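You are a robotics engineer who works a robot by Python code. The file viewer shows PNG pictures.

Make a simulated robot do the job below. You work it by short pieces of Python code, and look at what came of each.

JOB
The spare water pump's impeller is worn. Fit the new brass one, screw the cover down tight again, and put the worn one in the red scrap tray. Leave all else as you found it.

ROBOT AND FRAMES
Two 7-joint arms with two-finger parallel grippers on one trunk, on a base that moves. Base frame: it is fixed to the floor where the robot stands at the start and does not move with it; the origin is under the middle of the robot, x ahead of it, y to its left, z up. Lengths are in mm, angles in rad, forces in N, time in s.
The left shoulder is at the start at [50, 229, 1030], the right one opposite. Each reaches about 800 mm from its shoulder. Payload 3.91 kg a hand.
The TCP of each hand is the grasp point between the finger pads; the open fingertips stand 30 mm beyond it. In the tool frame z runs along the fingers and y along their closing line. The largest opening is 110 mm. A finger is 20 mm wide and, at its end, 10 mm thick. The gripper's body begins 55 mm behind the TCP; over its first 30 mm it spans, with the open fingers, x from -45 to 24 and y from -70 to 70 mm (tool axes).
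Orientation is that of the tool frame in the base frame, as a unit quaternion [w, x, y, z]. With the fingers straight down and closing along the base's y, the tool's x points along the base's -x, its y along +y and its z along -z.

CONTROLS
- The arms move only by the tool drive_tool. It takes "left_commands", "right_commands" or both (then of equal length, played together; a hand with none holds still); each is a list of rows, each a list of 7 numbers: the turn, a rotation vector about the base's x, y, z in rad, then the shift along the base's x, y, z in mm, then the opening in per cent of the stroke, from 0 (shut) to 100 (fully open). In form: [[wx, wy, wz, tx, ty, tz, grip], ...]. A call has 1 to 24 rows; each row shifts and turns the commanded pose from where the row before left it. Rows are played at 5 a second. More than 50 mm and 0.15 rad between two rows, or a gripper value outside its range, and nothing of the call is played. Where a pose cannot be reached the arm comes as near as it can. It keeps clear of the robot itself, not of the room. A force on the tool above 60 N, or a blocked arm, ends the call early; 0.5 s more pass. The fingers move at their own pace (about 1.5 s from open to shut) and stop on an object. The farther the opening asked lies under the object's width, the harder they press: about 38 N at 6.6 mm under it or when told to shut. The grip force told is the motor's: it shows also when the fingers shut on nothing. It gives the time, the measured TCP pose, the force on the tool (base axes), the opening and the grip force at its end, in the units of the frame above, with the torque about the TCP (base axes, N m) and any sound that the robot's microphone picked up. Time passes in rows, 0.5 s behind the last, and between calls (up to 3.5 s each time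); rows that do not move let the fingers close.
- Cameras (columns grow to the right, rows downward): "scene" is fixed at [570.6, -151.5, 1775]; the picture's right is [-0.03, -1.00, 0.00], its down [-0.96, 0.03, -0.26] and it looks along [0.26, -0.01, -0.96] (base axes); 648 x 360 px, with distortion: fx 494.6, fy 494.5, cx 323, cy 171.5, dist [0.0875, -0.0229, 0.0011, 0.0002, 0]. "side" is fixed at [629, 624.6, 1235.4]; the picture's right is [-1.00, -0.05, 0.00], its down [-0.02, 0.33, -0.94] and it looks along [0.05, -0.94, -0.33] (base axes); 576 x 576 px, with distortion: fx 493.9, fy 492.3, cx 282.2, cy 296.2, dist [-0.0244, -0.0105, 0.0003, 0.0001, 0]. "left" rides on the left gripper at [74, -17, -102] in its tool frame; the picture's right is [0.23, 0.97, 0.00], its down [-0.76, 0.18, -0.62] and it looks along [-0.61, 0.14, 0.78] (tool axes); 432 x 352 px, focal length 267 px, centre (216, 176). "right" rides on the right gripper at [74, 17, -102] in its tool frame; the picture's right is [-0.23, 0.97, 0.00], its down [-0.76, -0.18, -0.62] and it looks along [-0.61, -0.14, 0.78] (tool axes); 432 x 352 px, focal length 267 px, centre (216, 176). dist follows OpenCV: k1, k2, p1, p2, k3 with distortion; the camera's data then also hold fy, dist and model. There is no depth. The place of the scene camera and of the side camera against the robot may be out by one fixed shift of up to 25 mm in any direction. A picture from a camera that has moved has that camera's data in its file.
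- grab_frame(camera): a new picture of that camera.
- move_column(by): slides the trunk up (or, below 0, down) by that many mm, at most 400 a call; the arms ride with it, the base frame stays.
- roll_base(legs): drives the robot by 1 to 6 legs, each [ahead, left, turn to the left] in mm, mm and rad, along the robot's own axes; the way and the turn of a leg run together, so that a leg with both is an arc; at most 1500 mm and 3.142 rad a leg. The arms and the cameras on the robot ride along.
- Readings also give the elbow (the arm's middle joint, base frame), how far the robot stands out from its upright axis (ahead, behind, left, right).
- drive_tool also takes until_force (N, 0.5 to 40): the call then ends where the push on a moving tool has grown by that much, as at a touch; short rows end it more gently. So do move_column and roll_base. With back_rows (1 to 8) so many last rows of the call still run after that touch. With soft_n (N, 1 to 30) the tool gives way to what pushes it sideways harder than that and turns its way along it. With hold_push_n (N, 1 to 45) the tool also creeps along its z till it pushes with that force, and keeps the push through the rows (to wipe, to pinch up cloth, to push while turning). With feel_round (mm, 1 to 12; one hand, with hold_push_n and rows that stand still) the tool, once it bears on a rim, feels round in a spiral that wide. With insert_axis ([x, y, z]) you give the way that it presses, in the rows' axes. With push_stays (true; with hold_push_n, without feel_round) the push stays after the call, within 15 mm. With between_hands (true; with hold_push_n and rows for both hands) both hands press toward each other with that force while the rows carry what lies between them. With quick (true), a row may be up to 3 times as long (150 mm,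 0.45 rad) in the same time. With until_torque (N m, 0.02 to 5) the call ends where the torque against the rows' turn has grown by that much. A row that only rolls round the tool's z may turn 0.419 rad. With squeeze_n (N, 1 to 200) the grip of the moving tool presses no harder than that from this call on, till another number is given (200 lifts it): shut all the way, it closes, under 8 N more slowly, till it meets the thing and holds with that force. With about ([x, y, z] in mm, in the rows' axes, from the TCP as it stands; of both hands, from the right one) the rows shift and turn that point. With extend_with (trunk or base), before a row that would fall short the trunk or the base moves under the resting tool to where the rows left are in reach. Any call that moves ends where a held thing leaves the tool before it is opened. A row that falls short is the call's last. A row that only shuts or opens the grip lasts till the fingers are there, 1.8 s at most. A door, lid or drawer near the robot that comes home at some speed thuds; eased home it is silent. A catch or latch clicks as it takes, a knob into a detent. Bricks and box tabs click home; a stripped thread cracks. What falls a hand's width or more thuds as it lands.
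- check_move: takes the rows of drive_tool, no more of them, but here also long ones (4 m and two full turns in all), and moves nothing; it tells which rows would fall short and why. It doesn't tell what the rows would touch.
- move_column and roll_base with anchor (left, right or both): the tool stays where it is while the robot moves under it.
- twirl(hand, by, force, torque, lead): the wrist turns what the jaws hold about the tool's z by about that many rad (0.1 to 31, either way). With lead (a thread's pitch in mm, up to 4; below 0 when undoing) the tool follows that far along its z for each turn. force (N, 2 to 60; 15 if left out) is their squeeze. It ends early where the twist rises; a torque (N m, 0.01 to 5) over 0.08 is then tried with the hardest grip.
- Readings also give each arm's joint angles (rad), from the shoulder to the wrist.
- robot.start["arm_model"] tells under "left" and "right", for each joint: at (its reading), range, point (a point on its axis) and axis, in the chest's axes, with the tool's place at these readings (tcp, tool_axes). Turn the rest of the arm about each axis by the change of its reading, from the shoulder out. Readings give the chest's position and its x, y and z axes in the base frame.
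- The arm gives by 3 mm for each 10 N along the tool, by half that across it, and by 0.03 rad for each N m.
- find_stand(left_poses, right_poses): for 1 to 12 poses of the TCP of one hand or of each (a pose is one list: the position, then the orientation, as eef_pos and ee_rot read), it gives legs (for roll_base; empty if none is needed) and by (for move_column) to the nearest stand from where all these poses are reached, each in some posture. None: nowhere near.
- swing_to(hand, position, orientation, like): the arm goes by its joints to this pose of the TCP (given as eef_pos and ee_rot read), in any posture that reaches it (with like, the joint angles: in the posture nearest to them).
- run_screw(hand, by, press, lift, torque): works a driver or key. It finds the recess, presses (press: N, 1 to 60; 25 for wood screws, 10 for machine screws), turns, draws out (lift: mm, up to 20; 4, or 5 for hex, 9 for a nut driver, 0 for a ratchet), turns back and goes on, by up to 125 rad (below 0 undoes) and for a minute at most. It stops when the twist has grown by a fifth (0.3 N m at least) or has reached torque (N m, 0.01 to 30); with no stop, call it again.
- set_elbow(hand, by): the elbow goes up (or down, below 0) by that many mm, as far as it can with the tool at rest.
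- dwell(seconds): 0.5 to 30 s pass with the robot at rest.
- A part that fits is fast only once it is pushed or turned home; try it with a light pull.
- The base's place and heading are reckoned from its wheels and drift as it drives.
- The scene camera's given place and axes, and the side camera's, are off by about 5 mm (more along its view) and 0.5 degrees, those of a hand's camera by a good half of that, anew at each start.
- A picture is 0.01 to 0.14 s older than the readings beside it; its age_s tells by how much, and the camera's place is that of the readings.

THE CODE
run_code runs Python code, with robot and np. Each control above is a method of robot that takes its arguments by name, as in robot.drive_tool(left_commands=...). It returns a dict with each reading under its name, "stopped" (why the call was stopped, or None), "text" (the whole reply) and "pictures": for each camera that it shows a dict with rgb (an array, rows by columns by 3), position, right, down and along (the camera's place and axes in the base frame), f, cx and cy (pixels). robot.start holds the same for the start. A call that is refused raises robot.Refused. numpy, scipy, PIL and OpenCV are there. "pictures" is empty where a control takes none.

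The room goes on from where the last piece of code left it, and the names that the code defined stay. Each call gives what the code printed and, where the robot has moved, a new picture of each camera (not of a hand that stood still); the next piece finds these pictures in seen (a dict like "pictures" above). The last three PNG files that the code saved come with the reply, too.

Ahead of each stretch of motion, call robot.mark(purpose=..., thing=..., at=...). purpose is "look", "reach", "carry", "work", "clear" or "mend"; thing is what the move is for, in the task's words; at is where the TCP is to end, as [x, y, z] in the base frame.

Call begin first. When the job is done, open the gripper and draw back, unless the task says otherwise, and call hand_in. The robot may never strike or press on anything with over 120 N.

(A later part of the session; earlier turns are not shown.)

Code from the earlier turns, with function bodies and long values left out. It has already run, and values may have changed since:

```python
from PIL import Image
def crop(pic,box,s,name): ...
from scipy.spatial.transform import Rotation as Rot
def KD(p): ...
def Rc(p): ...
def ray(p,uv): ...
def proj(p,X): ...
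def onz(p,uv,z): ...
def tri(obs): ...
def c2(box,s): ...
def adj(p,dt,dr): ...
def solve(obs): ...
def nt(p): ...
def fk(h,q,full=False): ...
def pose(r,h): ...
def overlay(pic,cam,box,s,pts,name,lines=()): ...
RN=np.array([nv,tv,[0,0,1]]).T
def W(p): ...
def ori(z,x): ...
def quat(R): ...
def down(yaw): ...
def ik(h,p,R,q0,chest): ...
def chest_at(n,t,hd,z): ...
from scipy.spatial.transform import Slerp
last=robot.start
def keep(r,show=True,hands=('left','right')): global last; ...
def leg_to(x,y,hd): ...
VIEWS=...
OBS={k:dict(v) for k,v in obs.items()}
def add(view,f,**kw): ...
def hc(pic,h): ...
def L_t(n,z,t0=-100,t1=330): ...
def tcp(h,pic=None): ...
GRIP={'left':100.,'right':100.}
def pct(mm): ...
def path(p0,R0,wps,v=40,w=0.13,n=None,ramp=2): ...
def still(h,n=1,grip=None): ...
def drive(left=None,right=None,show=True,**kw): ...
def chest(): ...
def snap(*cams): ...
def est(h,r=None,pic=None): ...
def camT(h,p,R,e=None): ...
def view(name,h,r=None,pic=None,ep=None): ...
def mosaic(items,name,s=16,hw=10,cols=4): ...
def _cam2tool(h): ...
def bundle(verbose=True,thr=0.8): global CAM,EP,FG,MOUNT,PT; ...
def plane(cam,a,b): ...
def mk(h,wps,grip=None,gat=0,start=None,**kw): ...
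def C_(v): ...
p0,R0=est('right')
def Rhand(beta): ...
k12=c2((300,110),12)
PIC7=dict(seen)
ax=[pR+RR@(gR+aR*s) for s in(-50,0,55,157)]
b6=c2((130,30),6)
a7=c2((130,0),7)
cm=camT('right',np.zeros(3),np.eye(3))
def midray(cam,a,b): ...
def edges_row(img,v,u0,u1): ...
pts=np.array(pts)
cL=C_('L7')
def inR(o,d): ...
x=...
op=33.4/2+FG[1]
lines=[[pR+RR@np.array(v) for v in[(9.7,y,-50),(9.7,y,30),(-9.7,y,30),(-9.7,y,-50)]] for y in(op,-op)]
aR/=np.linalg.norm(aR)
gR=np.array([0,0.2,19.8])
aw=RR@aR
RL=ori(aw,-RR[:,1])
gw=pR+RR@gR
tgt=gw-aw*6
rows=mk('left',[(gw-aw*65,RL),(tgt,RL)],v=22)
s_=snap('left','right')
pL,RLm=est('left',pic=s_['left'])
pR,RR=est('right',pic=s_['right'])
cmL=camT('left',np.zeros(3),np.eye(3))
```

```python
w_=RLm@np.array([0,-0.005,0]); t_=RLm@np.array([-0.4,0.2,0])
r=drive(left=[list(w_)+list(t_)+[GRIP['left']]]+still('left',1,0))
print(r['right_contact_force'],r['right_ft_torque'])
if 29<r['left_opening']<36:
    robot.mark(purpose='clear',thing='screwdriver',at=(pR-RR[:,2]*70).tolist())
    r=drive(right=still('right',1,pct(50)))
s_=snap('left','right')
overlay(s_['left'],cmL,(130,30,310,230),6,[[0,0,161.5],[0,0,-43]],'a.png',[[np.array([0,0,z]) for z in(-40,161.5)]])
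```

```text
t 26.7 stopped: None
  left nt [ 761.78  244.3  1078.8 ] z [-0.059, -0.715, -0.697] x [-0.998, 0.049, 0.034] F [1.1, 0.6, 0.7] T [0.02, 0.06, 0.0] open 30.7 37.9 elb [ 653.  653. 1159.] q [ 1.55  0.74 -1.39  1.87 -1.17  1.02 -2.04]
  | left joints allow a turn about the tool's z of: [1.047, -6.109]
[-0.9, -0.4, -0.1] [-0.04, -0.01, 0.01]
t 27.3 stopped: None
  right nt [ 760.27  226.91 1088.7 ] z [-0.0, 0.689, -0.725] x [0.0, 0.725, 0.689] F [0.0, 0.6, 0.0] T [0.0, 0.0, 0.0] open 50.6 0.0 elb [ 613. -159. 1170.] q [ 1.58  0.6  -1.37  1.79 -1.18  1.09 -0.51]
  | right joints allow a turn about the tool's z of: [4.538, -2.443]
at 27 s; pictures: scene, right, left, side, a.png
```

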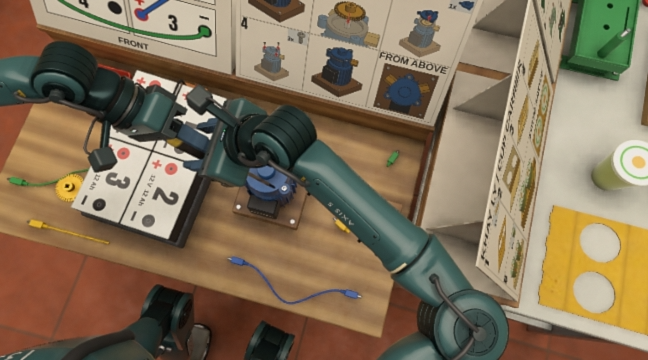

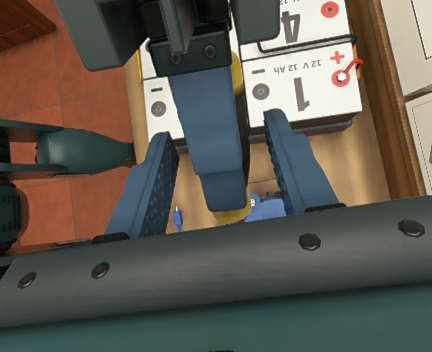

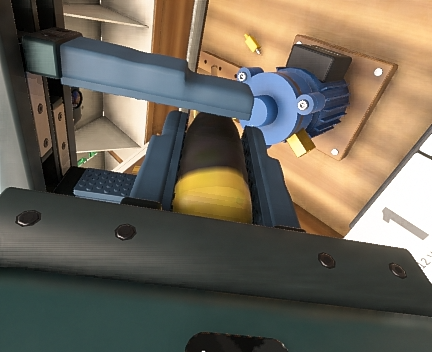

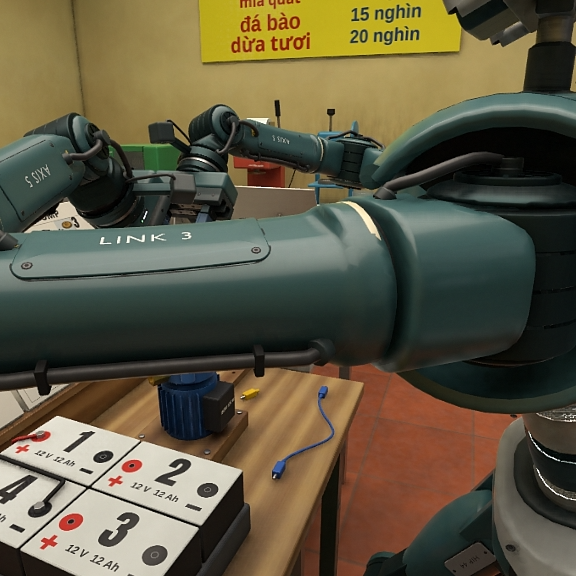

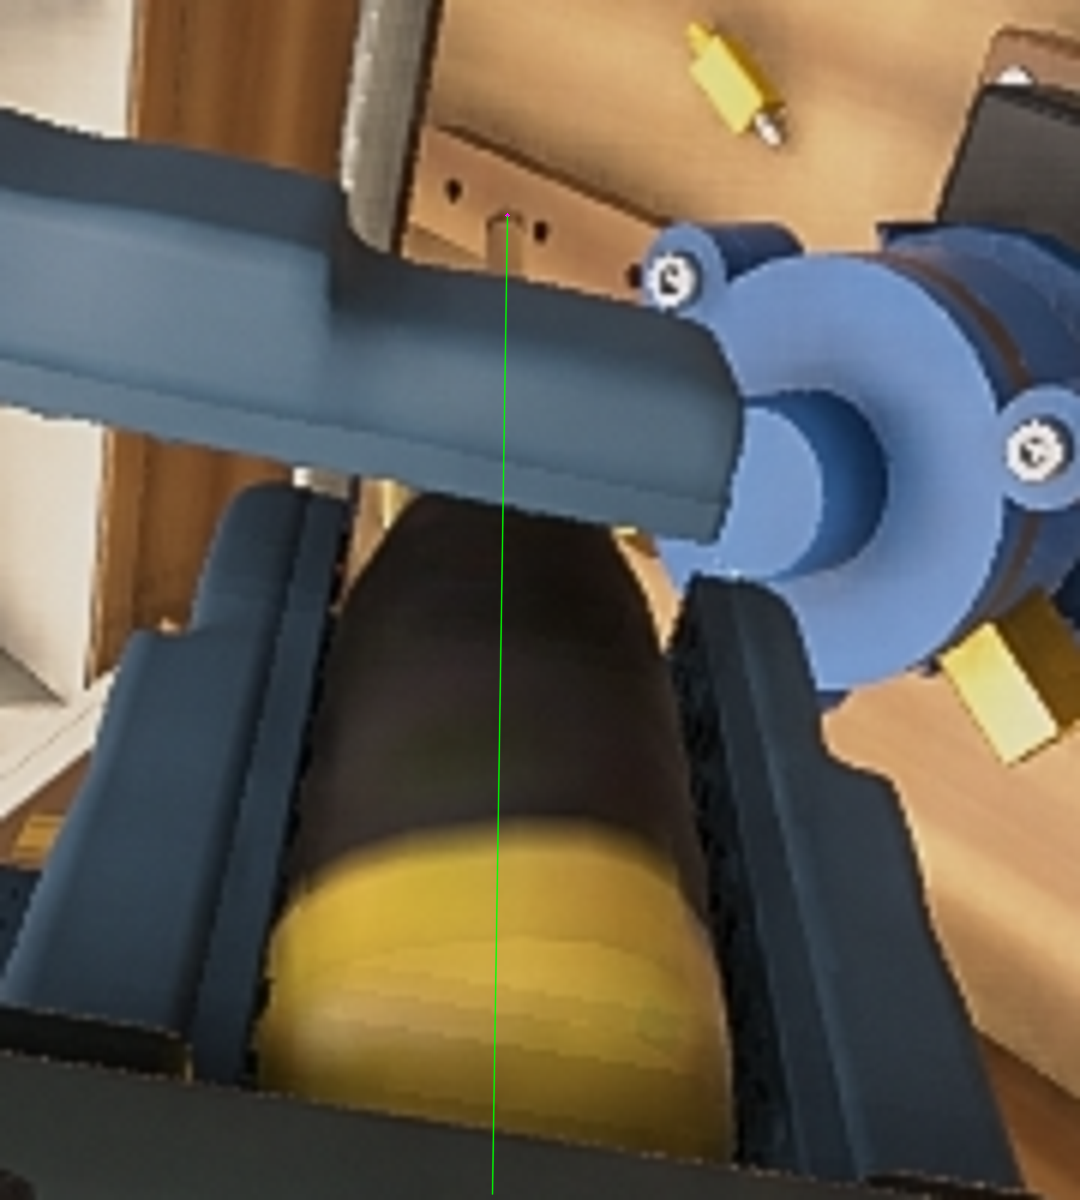

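```python
TIPL=161.5
az=np.radians(38); ti=np.radians(30); u=np.array([np.cos(az),np.sin(az),0])
Rw=RN@ori(u*np.sin(ti)+[0,0,-np.cos(ti)],-u); pw=W([672,62,1035])
cw=camT('right',pw,Rw); print('cam',nt(cw['position']),proj(cw,[PT['scrA'],PT['scrB'],PT['scrC']]))
print(ik('right',pw,Rw,np.array(last['right_joint angles']),chest()))
pR,RR=est('right'); pL,RLm=est('left')
rowsR=mk('right',[(pR-RR[:,2]*62,RR),(W([720,105,1110]),Slerp([0,1],Rot.from_matrix([RR,Rw]))(.4).as_matrix()),(pw,Rw)],v=35,w=.125,grip=pct(24),gat=6)
RB=down(0); tB=PT['scrB']+[0,0,TIPL+28]
rowsL=still('left',6)+mk('left',[(tB,RB)],n=len(rowsR)-6,ramp=3)
print(len(rowsR),np.abs(np.array(rowsR)[:,:3]).max(),max(np.linalg.norm(r_[:3]) for r_ in rowsR)); t_=robot.check_move(left_commands=rowsL,right_commands=rowsR)['text']; print(t_)
q=np.array(last['right_joint angles']); p,R=pR.copy(),RR.copy()
for i,row in enumerate(rowsR):
    p=p+row[3:6]; R=Rot.from_rotvec(row[:3]).as_matrix()@R; q,e,el=ik('right',p,R,q,chest())
    if i%3==0 or i==len(rowsR)-1: print(i,nt(p+R@[0,0,30]),nt(p+R@[74,17,-102]),nt(el),round(e,1),q[6].round(2))
```

```text
cam [ 570.65    3.69 1085.53] [[218.98 138.07]
 [276.58 113.77]
 [215.    99.52]]
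(array([ 1.65,  1.19, -1.48,  2.46, -1.71,  1.2 , -2.56]), np.float64(0.001265378728696412), array([ 371.83, -392.77, 1173.78]))
24 0.09254958674353003 0.12027041212564196
every row is in reach
0 [ 761.14  241.1  1074.65] [ 778.    204.   1221.37] [ 608.89 -161.53 1169.74] 0.0 -0.52
3 [ 756.21  188.07 1110.3 ] [ 764.84  158.13 1259.36] [ 588.18 -186.02 1182.34] 0.0 -0.7
6 [ 740.74  151.3  1100.73] [ 724.42  135.62 1251.32] [ 573.85 -200.94 1181.14] 0.0 -1.04
9 [ 724.77  124.75 1087.37] [ 680.91  115.78 1232.92] [ 559.9  -213.8  1179.16] 0.0 -1.34
12 [ 712.44  106.49 1073.56] [ 642.03   95.82 1208.16] [ 547.07 -224.35 1176.63] 0.0 -1.62
15 [ 702.02   91.01 1057.  ] [ 609.45   70.45 1176.15] [ 530.14 -236.69 1171.51] 0.0 -1.9
18 [ 693.22   79.2  1037.89] [ 585.72   41.83 1139.07] [ 508.48 -250.   1164.09] 0.0 -2.19
21 [ 685.94   72.27 1016.57] [ 572.68   13.35 1099.58] [ 482.63 -262.69 1155.35] 0.0 -2.48
23 [ 683.82   71.23 1009.02] [ 570.84    4.54 1086.33] [ 473.44 -266.44 1152.33] 0.0 -2.58
at 27 s; pictures: scene, side
```

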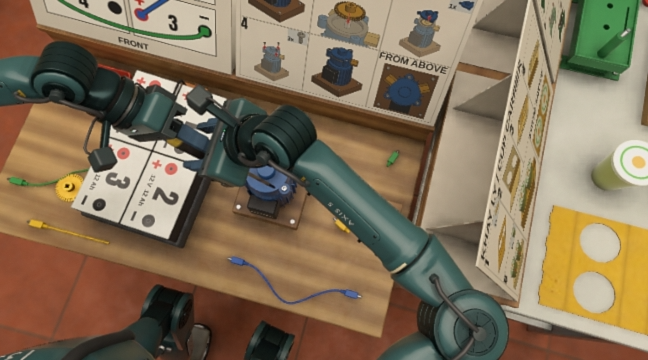

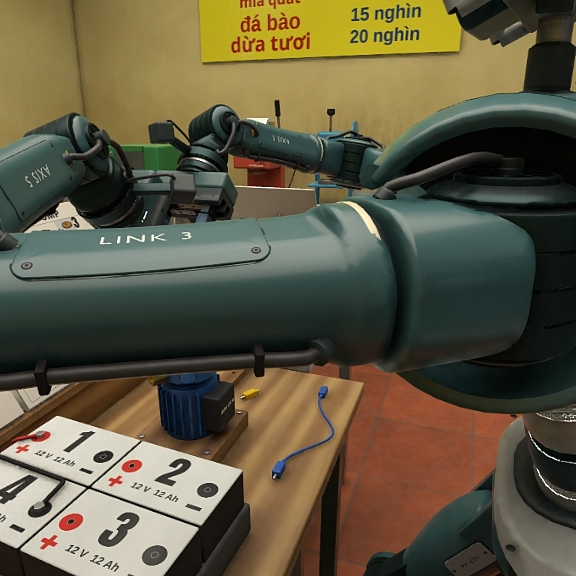

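```python
az=np.radians(55); ti=np.radians(37); u=np.array([np.cos(az),np.sin(az),0])
Rw=RN@ori(u*np.sin(ti)+[0,0,-np.cos(ti)],-u); pw=W([702,32,1030])
cw=camT('right',pw,Rw); print('cam',nt(cw['position']),proj(cw,[PT['scrA'],PT['scrB'],PT['scrC']]))
qq=ik('right',pw,Rw,np.array(last['right_joint angles']),chest()); print(qq,nt(qq[2]))
rowsR=mk('right',[(pR-RR[:,2]*62,RR),(W([725,95,1105]),Slerp([0,1],Rot.from_matrix([RR,Rw]))(.4).as_matrix()),(pw,Rw)],v=35,w=.14,grip=pct(24),gat=6)
rowsL=still('left',6)+mk('left',[(tB,RB)],n=len(rowsR)-6,ramp=3)
print(len(rowsR),max(np.linalg.norm(r_[:3]) for r_ in rowsR)); t_=robot.check_move(left_commands=rowsL,right_commands=rowsR)['text']; print(t_)
```

```text
cam [ 619.09  -57.73 1066.05] [[203.6  119.95]
 [267.31 104.14]
 [220.12  81.2 ]]
(array([ 2.09,  1.24, -2.07,  2.36, -1.57,  0.83, -3.  ]), np.float64(29.984455347804595), array([ 343.34, -389.77, 1211.42])) [ 441.82 -273.12 1211.42]
23 0.13938933096972053
right hand would fall short: row 22 (row 22: joint 7 at its end (1 is at the shoulder); short by 6.0 mm and 0.087 rad; another posture of the arm reaches the last pose; with extend_with the robot looks for a place from which the rows are in reach)
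at 27 s; pictures: scene, side
```

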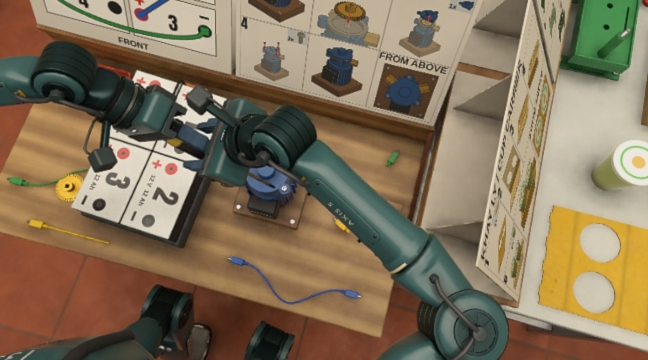

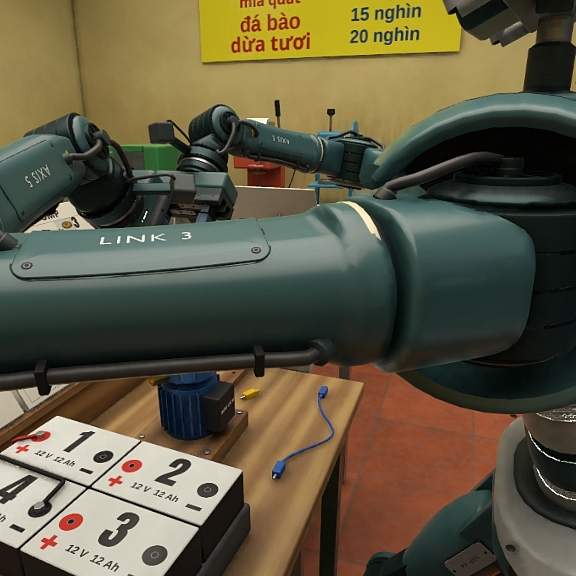

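```python
def segdist(p,a,b):
    t=np.clip((p-a)@(b-a)/((b-a)@(b-a)),0,1); return np.linalg.norm(p-a-t*(b-a))
def board_dist(p): # neighbour's board, table frame
    a=np.array([-327.,853]);b=np.array([-178.,1111]); d=segdist(p[1:],a,b); return np.hypot(d,max(0,688-p[0]))
def arm_clear(el,wr): return min(board_dist(el+(wr-el)*s)-(58 if s in(0,1) else 50) for s in np.linspace(0,1,9))
HP=np.array([(0,0,30),(24,56,-55),(24,-56,-55),(-24,56,-55),(-24,-56,-55),(-45,0,-62),(-45,0,-100),(-24,50,-100),(-24,-50,-100),(24,50,-100),(24,-50,-100),(95,17,-102),(-50,0,-190),(0,55,-190),(0,-55,-190),(50,0,-190)],float)
def sweep_clear(p,R):
    out=[]
    for v in HP:
        x=p+R@v
        for k in('scrB','scrC','scrA'):
            rad=np.linalg.norm((x-PT[k])[:2]); out.append(rad-(10 if x[2]<990 else 35 if x[2]<1105 else 65 if x[2]<1130 else 105))
    return min(out)
rng=np.random.default_rng(0); best=[]
for i in range(6000):
    az=rng.uniform(0,1.6);ti=rng.uniform(.2,.9);yw=rng.uniform(-1.2,.5); u=np.array([np.cos(az),np.sin(az),0])
    R=RN@ori(u*np.sin(ti)+[0,0,-np.cos(ti)],[-np.cos(yw),-np.sin(yw),0]); p=W([rng.uniform(660,820),rng.uniform(0,100),rng.uniform(960,1100)])
    uv=proj(camT('right',p,R),[PT['scrA'],PT['scrB'],PT['scrC']])
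    if not(all((15<u_<415 and 25<v_<(105 if 165<u_<265 else 175)) for u_,v_ in uv)) or sweep_clear(p,R)<25: continue
    best.append((Rot.from_matrix(R@RR.T).magnitude()+np.linalg.norm(camT('right',p,R)['position']-PT['knob'])/300,p,R,uv,az,ti,yw))
best.sort(key=lambda b:b[0]); print(len(best))
n=0
for b in best[:120]:
    q,e,el=ik('right',b[1],b[2],np.array(last['right_joint angles']),chest()); cl=arm_clear(nt(el),nt(b[1]-190*b[2][:,2]))
    if e<.5 and q[3]<2.3 and cl>25:
        print(round(b[0],2),nt(b[1]),np.degrees(b[4:]),q,round(cl),b[3].round().tolist(),round(sweep_clear(b[1],b[2]))); n+=1
        if n==1: pw,Rw=b[1],b[2]
        if n>6: break
```

```text
243
1.46 [672.45  67.89 990.52] [ 90.14  50.03 -68.47] [ 1.23  1.25 -1.36  2.12 -1.    0.97 -1.59] 37 [[378.0, 135.0], [320.0, 75.0], [309.0, 155.0]] 53
1.53 [660.91  48.78 964.52] [ 88.81  46.51 -63.66] [ 1.23  1.31 -1.43  2.15 -1.06  0.95 -1.7 ] 37 [[408.0, 117.0], [356.0, 46.0], [339.0, 131.0]] 74
1.64 [ 694.28   66.52 1005.08] [ 82.37  34.3  -54.72] [ 1.42  1.15 -1.4   2.14 -1.28  1.12 -1.44] 59 [[346.0, 114.0], [309.0, 39.0], [275.0, 124.0]] 27
1.71 [ 664.01    4.62 1075.13] [ 91.31  38.83 -65.71] [ 1.5   1.34 -1.28  2.08 -0.94  1.35 -1.42] 73 [[361.0, 77.0], [317.0, 26.0], [301.0, 93.0]] 27
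1.74 [ 700.59   59.44 1001.41] [ 79.26  34.78 -49.69] [ 1.41  1.17 -1.4   2.14 -1.3   1.1  -1.56] 56 [[335.0, 112.0], [306.0, 33.0], [267.0, 116.0]] 33
1.76 [ 674.68   52.7  1007.61] [ 90.22  30.16 -48.57] [ 1.45  1.17 -1.39  2.16 -1.24  1.24 -1.5 ] 65 [[379.0, 123.0], [352.0, 44.0], [308.0, 125.0]] 37
1.83 [ 661.5    29.28 1016.1 ] [ 78.06  47.12 -61.4 ] [ 1.37  1.45 -1.42  2.23 -1.03  0.93 -1.76] 38 [[330.0, 111.0], [294.0, 52.0], [278.0, 120.0]] 89
at 27 s; pictures: none, as the robot has not moved
```

```python
az,ti,yw=np.radians([79,35,-50]); u=np.array([np.cos(az),np.sin(az),0])
Rw=RN@ori(u*np.sin(ti)+[0,0,-np.cos(ti)],[-np.cos(yw),-np.sin(yw),0]); pw=W([697,55,1000])
rowsR=mk('right',[(pR-RR[:,2]*58,RR),(W([725,110,1085]),Slerp([0,1],Rot.from_matrix([RR,Rw]))(.5).as_matrix()),(pw,Rw)],v=26,w=.12,grip=pct(24),gat=6)
rowsL=still('left',5)+mk('left',[(tB,RB)],n=10,ramp=3)
t_=robot.check_move(left_commands=rowsL,right_commands=rowsR+still('right',max(0,len(rowsL)-len(rowsR)),pct(24)))['text']; print(len(rowsR),t_)
if t_.startswith('every'):
    robot.mark(purpose='reach',thing='cover screw',at=(PT['scrB']+[0,0,TIPL+6]).tolist())
    r=drive(left=rowsL,right=rowsR)
```

```text
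12 every row is in reach
t 30.6 stopped: None
  left nt [ 768.05  203.36 1096.3 ] z [0.005, -0.005, -1.0] x [-1.0, -0.004, -0.005] F [-1.1, 0.5, -0.1] T [-0.03, -0.01, -0.03] open 31.0 38.4 elb [ 687.  496. 1269.] q [ 1.93  0.19 -1.64  1.48 -1.22  1.6  -1.78]
  right nt [696.11  55.56 999.5 ] z [0.109, 0.559, -0.822] x [-0.734, 0.602, 0.312] F [0.1, 0.4, 0.0] T [-0.01, -0.03, 0.03] open 24.4 0.2 elb [ 470. -269. 1134.] q [ 1.34  1.18 -1.32  2.15 -1.32  1.12 -1.55]
  | left joints allow a turn about the tool's z of: [1.222, -5.411] | right joints allow a turn about the tool's z of: [4.538, -1.396]
at 31 s; pictures: scene, right, left, side
```

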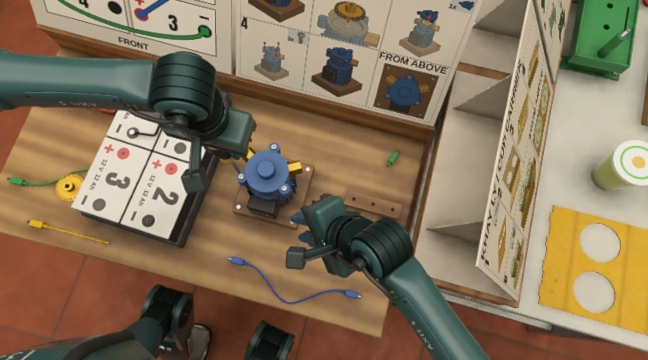

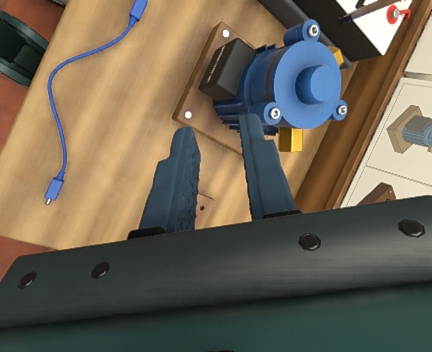

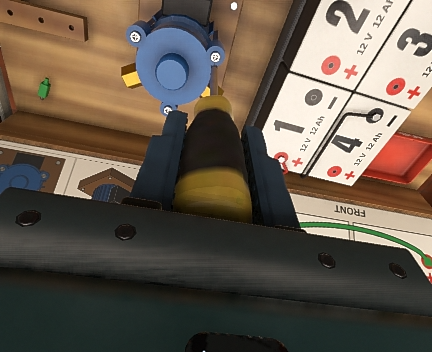

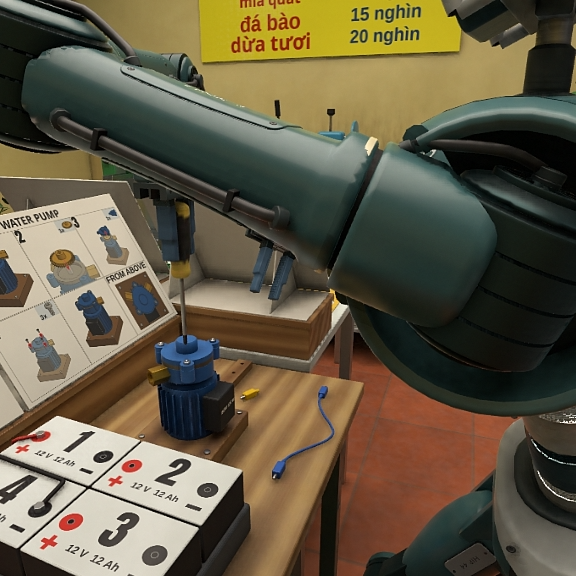

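```python
PIC8=dict(seen); R8=last; view('R8','right'); view('L8','left')
crop(PIC8['right'],(255,0,375,130),9,'a.png')
crop(PIC8['left'],(120,15,240,125),10,'b.png')
crop(PIC8['side'],(145,260,230,380),9,'c.png')
```

```text
at 31 s; pictures: a.png, b.png, c.png
```

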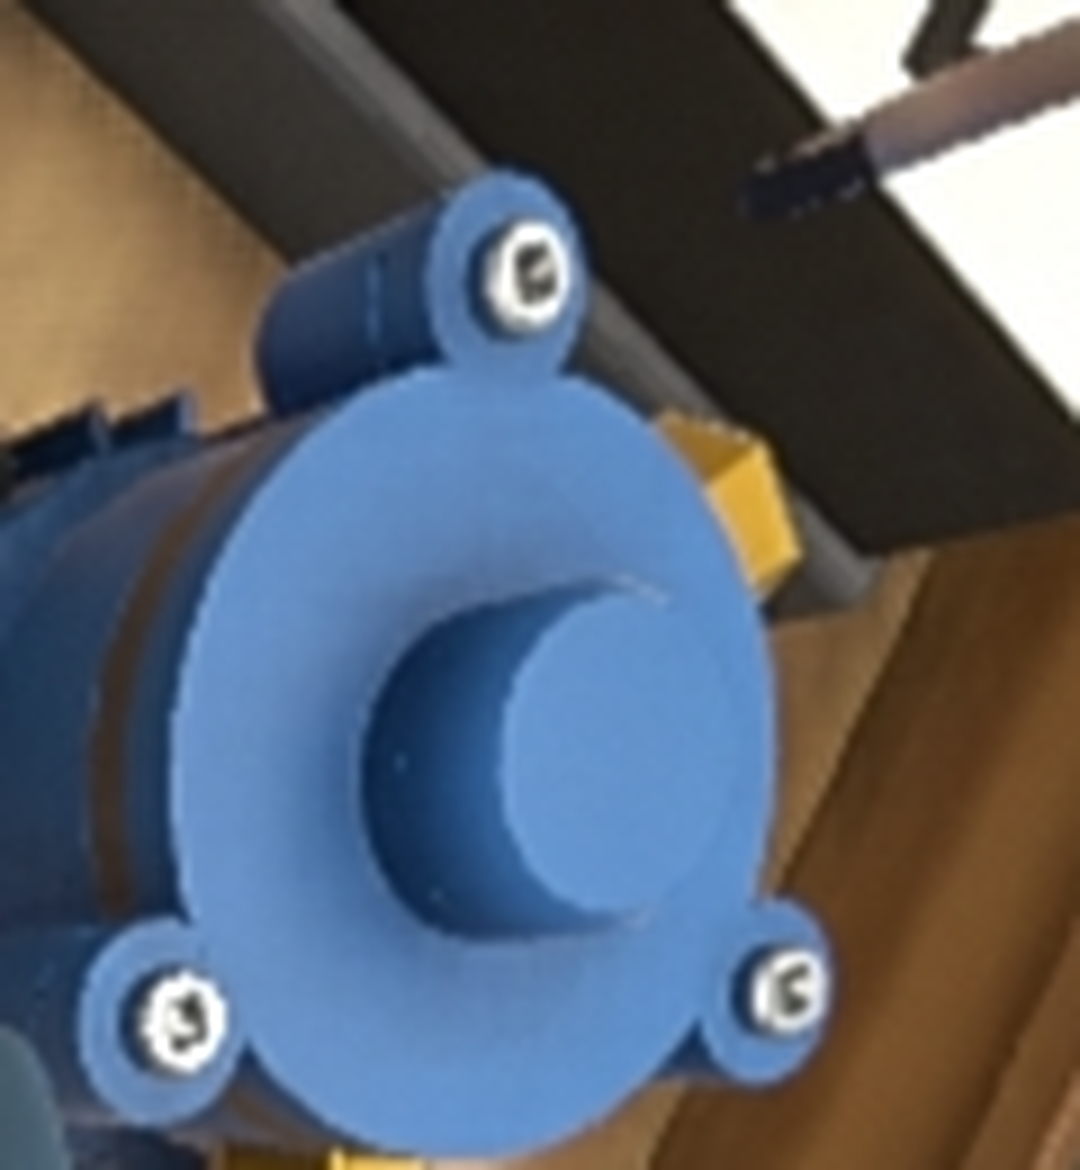

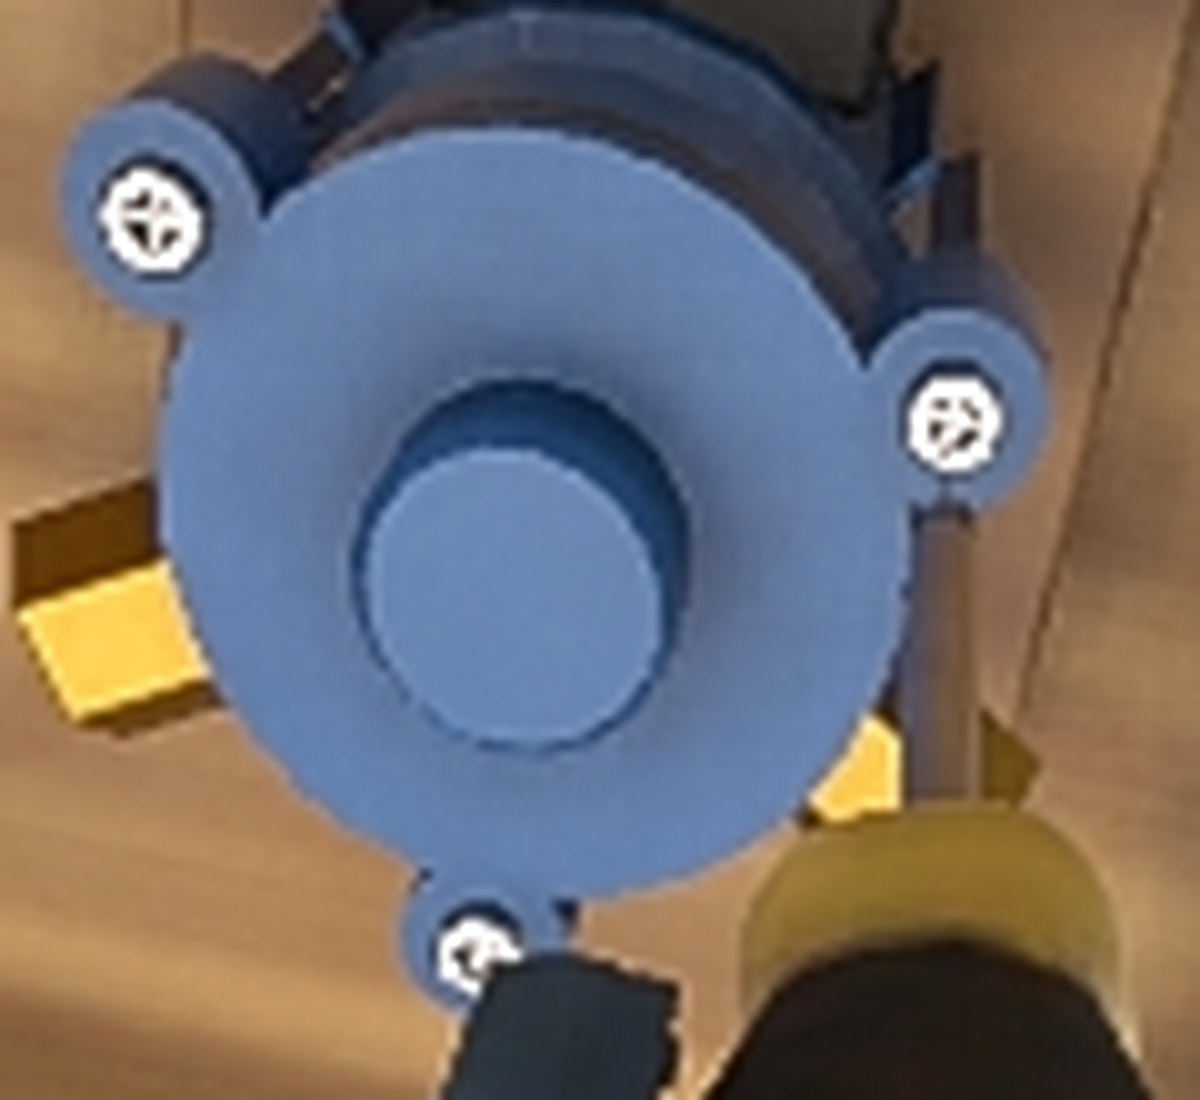

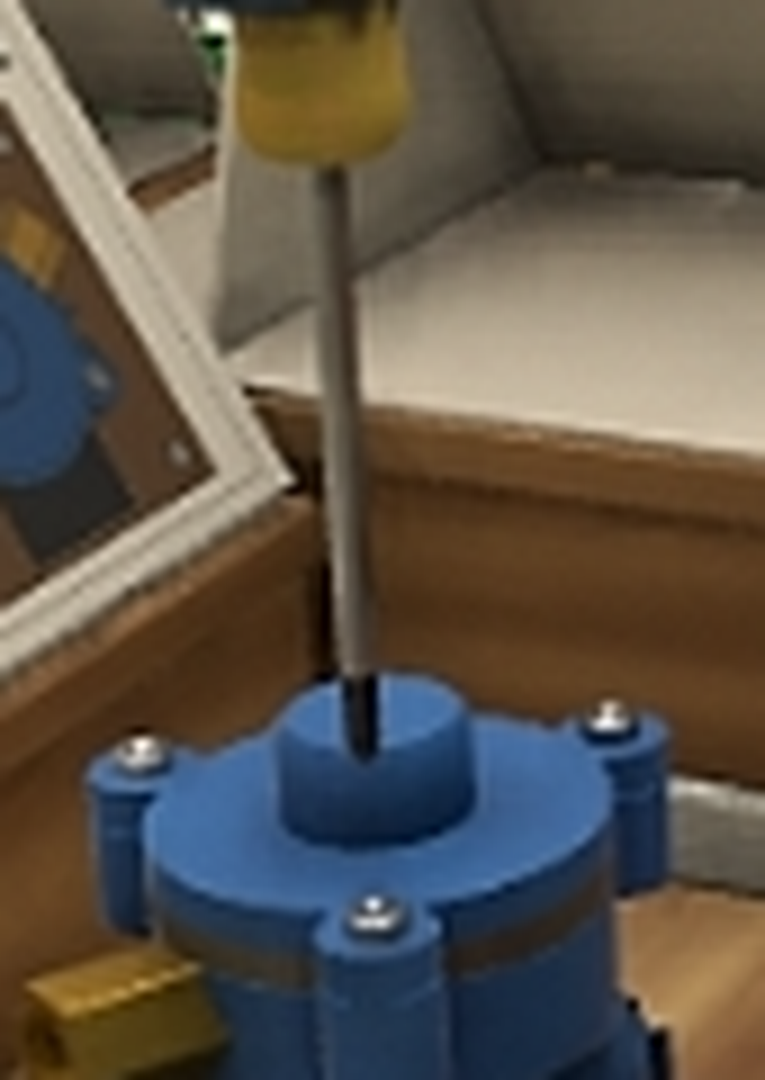

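```python
f=c2((255,0),9); add('R8',f,scrB=(536,275),scrC=(187,1022),scrA=(792,990),knob=(632,753),tip8=(733,203))
f=c2((120,15),10); add('L8',f,scrC=(152,223),scrB=(953,426),scrA=(478,958),knob=(515,598),tip8=(945,485))
f=c2((145,260),9); add('D',f,scrB=(372,906),scrA=(142,746),scrC=(607,711),knob=(375,712),tip8=(365,767))
add('L7',a7,scrC=(746,316),scrB=(1071,472),scrA=(793,731),knob=(817,513),h3=(532,248),h2=(626,292),boltFL=(1285,795))
def blob(pic,uv,hw=4,sign=1,pw=2):
    g=pic['rgb'].astype(float).min(axis=2) if sign>0 else pic['rgb'].astype(float).mean(axis=2)
    c=np.array(uv,float)
    for _ in range(4):
        u,v=int(round(c[0])),int(round(c[1])); w=g[v-hw:v+hw+1,u-hw:u+hw+1]*sign; yy,xx=np.mgrid[v-hw:v+hw+1,u-hw:u+hw+1]
        bg=np.median(np.r_[w[0],w[-1],w[:,0],w[:,-1]]); w=np.clip(w-bg-0.25*(w.max()-bg),0,None); w=w*(np.hypot(xx-c[0],yy-c[1])<=hw)
        c=np.array([(w*xx).sum(),(w*yy).sum()])/w.sum()
    return tuple(c)
items=[]
for v,ks in dict(R8=['boltNL','boltNR','h2'],L8=['h1','h2','h3','boltNL','bat1-','bat2+'],R5=['boltFR'],R6=['boltFL'],L5=['h1','h2','h3','boltFL','boltNL']).items():
    for k in ks:
        uv=proj(C_(v),PT[k]); 
        if k.startswith('bat'): continue
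        try: b=blob(VIEWS[v][0],uv,hw=(13 if v=='R6' else 9 if v=='R5' else 6 if v=='R8' and k[0]=='b' else 4),sign=1 if k[0]=='b' else -1)
        except Exception as e: print(v,k,'fail'); continue
        print(v,k,np.round(np.array(b)-uv,1)); items.append((VIEWS[v][0],b))
        if np.linalg.norm(np.array(b)-uv)<3: OBS[k][v]=b
mosaic(items,'a.png',s=8,hw=14,cols=5)
bundle(['scrA','scrB','scrC','knob','tip8','h1','h2','h3'])
pL,RLm=VIEWS['L8'][0]['tool']; print('tip in tool',RLm.T@(PT['tip8']-pL),'tip-screw',nt(PT['tip8']-PT['scrB']))
```

```text
R8 boltNL [ 0.5 -1.3]
R8 boltNR [ 0.4 -0.9]
R8 h2 [-2.1 -3.5]
L8 h1 [-1.7  0.1]
L8 h2 [-1.6 -0.2]
L8 h3 [-1.8 -0.1]
L8 boltNL [-0.8 -0.5]
R5 boltFR [-1.3  2.1]
R6 boltFL [-2.9 -2.4]
L5 h1 [-0.4  0.2]
L5 h2 [-0.4 -0. ]
L5 h3 [-0.4  0.1]
L5 boltFL [-0.5  0.2]
L5 boltNL [-0.3 -0. ]
epochs [1.69 1.25 2.64] mount L [ 1.11  0.76 -3.29 -1.74  1.93  0.39] R [-0.67 -1.23 -0.58 -3.05 -0.9  -3.79] sigR [0.29 0.39 0.69 1.55 1.59 1.35] finger [-0.31  1.38 -0.19] fres max 0.8
scrA [837.   163.61 910.2 ] [0.51 0.39 0.8 ] {}
scrB [766.77 204.34 910.24] [0.46 0.39 0.77] {}
scrC [766.74 122.93 910.3 ] [0.46 0.39 0.78] {}
knob [789.59 163.86 925.24] [0.47 0.39 0.8 ] {'R8': [-0.8, -0.1]}
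h1 [815.05  -4.37 756.85] [0.65 0.61 1.36] {}
h2 [815.25 -46.47 756.28] [0.65 0.66 1.3 ] {}
h3 [815.25 -88.27 756.55] [0.69 0.73 1.36] {}
tip8 [766.49 203.37 935.02] [0.54 0.41 0.8 ] {}
tip in tool [  1.25   0.69 161.44] tip-screw [-0.28 -0.97 24.78]
at 31 s; pictures: a.png
```

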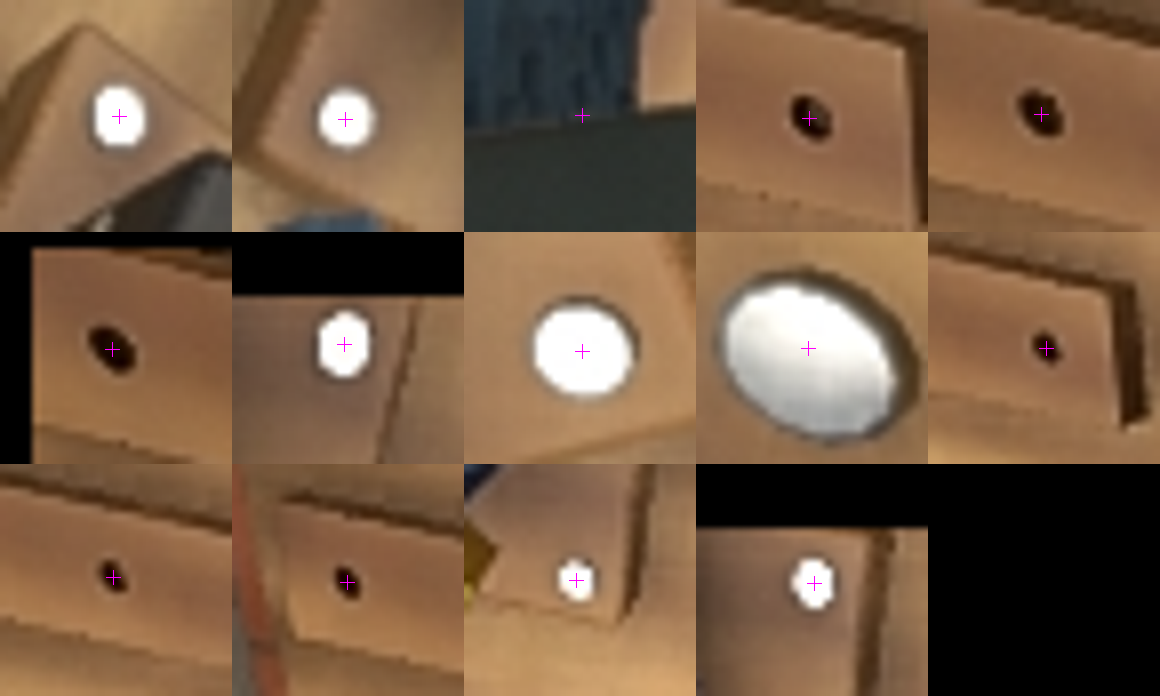

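```python
def rel(h,d,n=3,w=(0,0,0),grip=None):
    k=np.arange(n)+.5; sp=np.minimum(k,n-k); sp=np.minimum(sp,1.5); sp/=sp.sum()
    return [[float(a*s) for a in w]+[float(a*s) for a in d]+[float(GRIP[h] if grip is None else grip)] for s in sp]
d=PT['scrB']+[0,0,6]-PT['tip8']
r=drive(left=rel('left',d,3))
robot.mark(purpose='work',thing='cover screw',at=(PT['scrB']+[0,0,TIPL+3]).tolist())
r=keep(robot.run_screw(hand='left',by=-31,press=10,lift=4),hands=['left'])
s_=snap('right','side','left'); crop(s_['right'],(255,0,375,130),8,'a.png'); crop(s_['side'],(145,300,230,390),10,'b.png')
```

```text
t 31.6 stopped: None
  left nt [ 768.3   205.63 1077.3 ] z [0.005, -0.005, -1.0] x [-1.0, -0.002, -0.005] F [0.6, -0.1, -0.2] T [-0.02, -0.06, -0.06] open 31.0 37.7 elb [ 689.  497. 1260.] q [ 1.9   0.2  -1.66  1.5  -1.25  1.57 -1.77]
  | left joints allow a turn about the tool's z of: [1.222, -5.236]
t 91.4 stopped: None
  left nt [ 767.09  206.2  1076.8 ] z [0.003, -0.006, -1.0] x [0.204, 0.979, -0.005] F [0.1, -0.2, -0.1] T [-0.01, -0.01, 0.01] open 30.6 38.2 elb [ 682.  496. 1265.] q [ 1.93  0.2  -1.69  1.5  -1.22  1.54  2.73]
  | turned: -17.767
at 91 s; pictures: scene, left, side, a.png, b.png
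```

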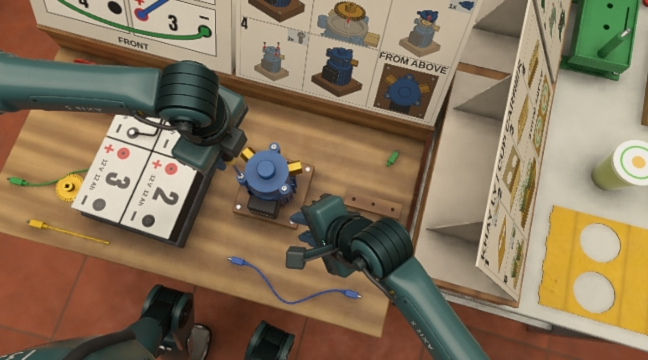

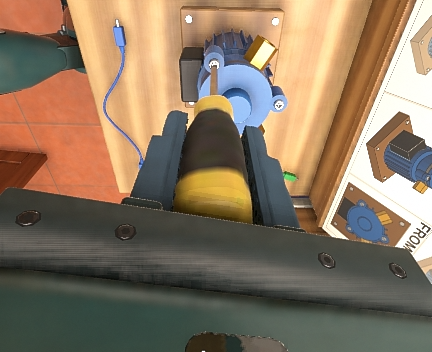

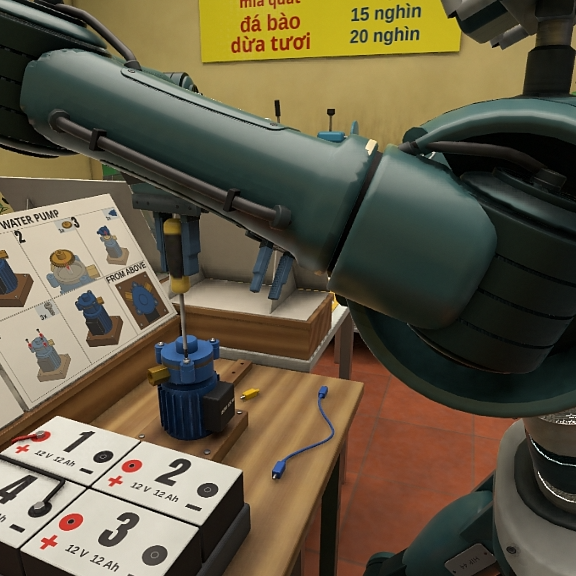

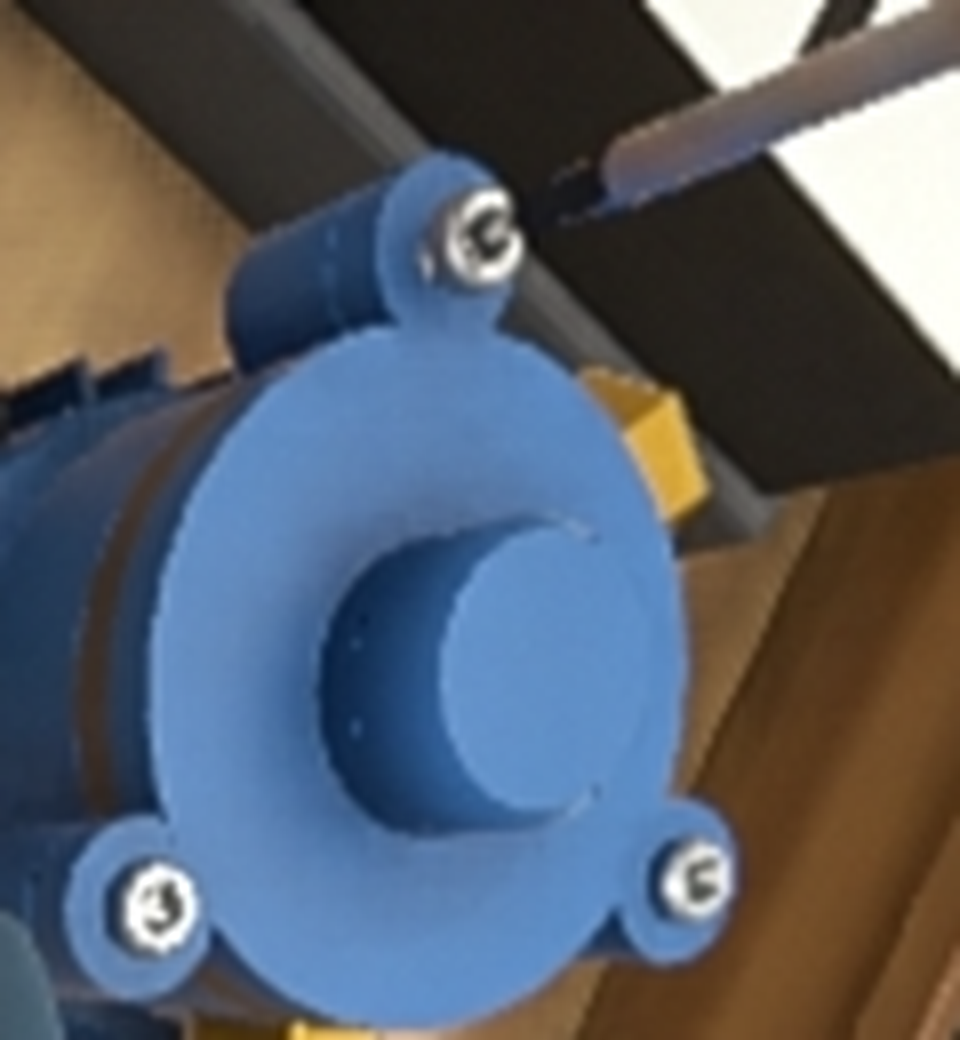

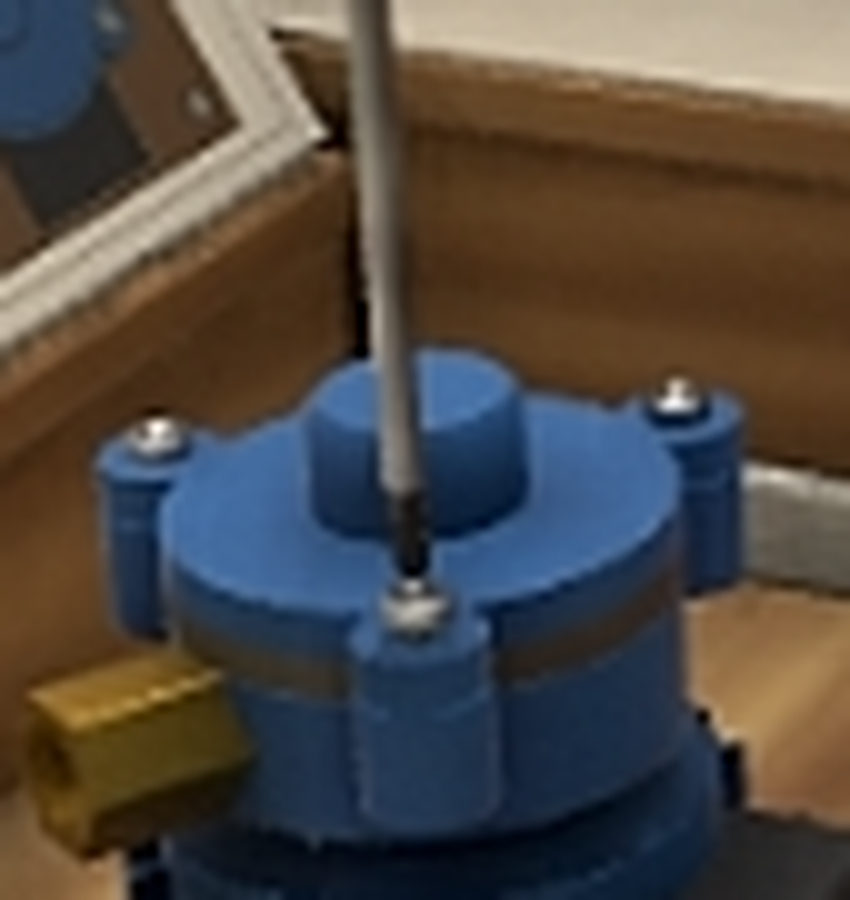

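```python
def on_vertical(cam,uv,base):
    o,d=ray(cam,uv); A=np.array([d,[0,0,-1.]]).T; s,*_=np.linalg.lstsq(A,base-o,rcond=None); return s[1],np.linalg.norm(o+d*s[0]-base-[0,0,s[1]])
print('rise',on_vertical(CAM['R8'],c2((255,0),8)(488,234),PT['scrB']),on_vertical(CAM['D'],c2((145,300),10)(414,592),PT['scrB']))
TIP=np.array([0.9,0.5,161.4])
def yaw_of(R): x=RN.T@R[:,0]; return np.arctan2(-x[1],-x[0])
def hop(screw,yaw,clear=24,over=6):
    # left hand: lift, go across with a slow roll, finish the roll above the head, come down
    p,R=est('left'); Rt=down(yaw); goal=screw+[0,0,over]-Rt@TIP
    q7=last['left_joint angles'][6]; tot=(yaw-yaw_of(R)); tot-=2*np.pi*np.round((q7+tot+1.8)/(2*np.pi))
    z=np.array([0,0,1.]); tilt=Rot.from_matrix(Rt@(Rot.from_rotvec(z*tot).as_matrix()@R).T).as_rotvec()
    top=goal+[0,0,clear-over]
    a=path(p,np.eye(3),[(np.r_[p[:2],max(top[2]-4,p[2]+3)],np.eye(3)),(top,np.eye(3))],v=22,ramp=1.5); b=path(top,np.eye(3),[(goal,np.eye(3))],v=10,ramp=1)
    m=len(a)+len(b); per=np.clip(tot/m,-.145,.145); rest=tot-per*m; k=int(np.ceil(abs(rest)/.41-1e-9))
    g=GRIP['left']
    rows=[[0,0,per]+r_[3:]+[g] for r_ in a]+[[0,0,rest/k,0,0,0,g] for _ in range(k)]+[list(tilt/len(b)+[0,0,per])+r_[3:]+[g] for r_ in b]
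    return [[float(x) for x in r_] for r_ in rows],goal
rows,goal=hop(PT['scrC'],-0.3); print(len(rows)); print(np.array(rows).round(2))
print(robot.check_move(left_commands=rows)['text'])
```

```text
rise (np.float64(1.7668163822282157), np.float64(0.6051649480018968)) (np.float64(2.7299043293260765), np.float64(0.04186177133378905))
19
[[  0.     0.    -0.14   0.     0.     7.38   0.  ]
 [  0.     0.    -0.14  -0.26  -0.86   8.7    0.  ]
 [  0.     0.    -0.14  -2.22  -7.43   1.45   0.  ]
 [  0.     0.    -0.14  -4.34 -14.5    0.94   0.  ]
 [  0.     0.    -0.14  -6.25 -20.9    0.53   0.  ]
 [  0.     0.    -0.14  -7.97 -26.64   0.2    0.  ]
 [  0.     0.    -0.14  -3.   -10.04   0.01   0.  ]
 [  0.     0.    -0.37   0.     0.     0.     0.  ]
 [  0.     0.    -0.37   0.     0.     0.     0.  ]
 [  0.     0.    -0.37   0.     0.     0.     0.  ]
 [  0.     0.    -0.37   0.     0.     0.     0.  ]
 [  0.     0.    -0.37   0.     0.     0.     0.  ]
 [  0.     0.    -0.37   0.     0.     0.     0.  ]
 [  0.     0.    -0.37   0.     0.     0.     0.  ]
 [  0.     0.    -0.37   0.     0.     0.     0.  ]
 [  0.     0.    -0.37   0.     0.     0.     0.  ]
 [  0.     0.    -0.15   0.     0.    -4.5    0.  ]
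 [  0.     0.    -0.15   0.     0.    -9.     0.  ]
 [  0.     0.    -0.15   0.     0.    -4.5    0.  ]]
every row is in reach
at 91 s; pictures: scene, side
```

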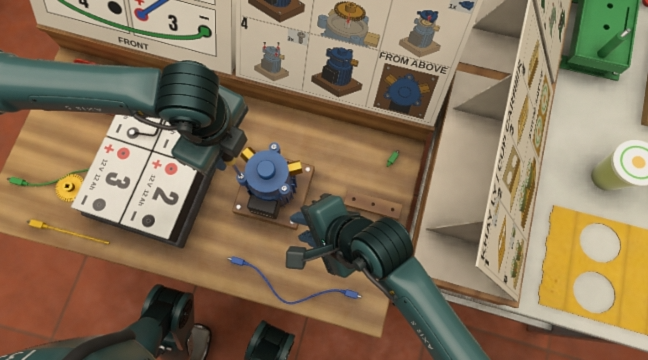

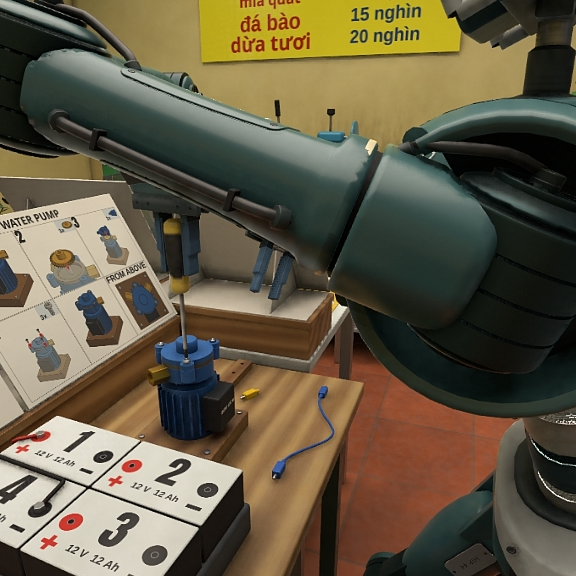

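```python
def tipcheck(screw,name='a.png'):
    s_=snap('right','side','left'); p,R=est('left',pic=s_['left']); tip=p+R@TIP
    cr=camT('right',*est('right',pic=s_['right'])); cl=camT('left',p,R); tiles=[]
    for pic,cam,hw,s in((s_['left'],cl,16,14),(s_['right'],cr,32,7),(s_['side'],CAM['D'],16,14)):
        u,v=proj(cam,screw+[0,0,3]).round().astype(int); overlay(pic,cam,(u-hw,v-hw,u+hw,v+hw),s,[tip,screw],'tmp.jpg',[[screw+[0,0,-8],screw+[0,0,-3]],[screw+[0,0,25],screw+[0,0,40]]]); tiles.append(np.array(Image.open('tmp.jpg')))
    Image.fromarray(np.hstack(tiles)).save(name); print('tip - screw (model)',nt(tip-screw)); return s_
robot.mark(purpose='reach',thing='cover screw',at=goal.tolist())
r=drive(left=rows); s_=tipcheck(PT['scrC'])
```

```text
t 95.6 stopped: None
  left nt [ 766.54  122.   1077.3 ] z [0.0, -0.002, -1.0] x [-0.957, 0.289, -0.001] F [-0.2, 0.7, -0.9] T [-0.01, -0.01, -0.05] open 30.6 38.4 elb [ 691.  409. 1212.] q [ 1.73 -0.08 -1.42  1.21 -1.47  1.75 -2.05]
  | left joints allow a turn about the tool's z of: [0.873, -5.061]
tip - screw (model) [-0.74  0.13  5.22]
at 96 s; pictures: scene, left, side, a.png
```

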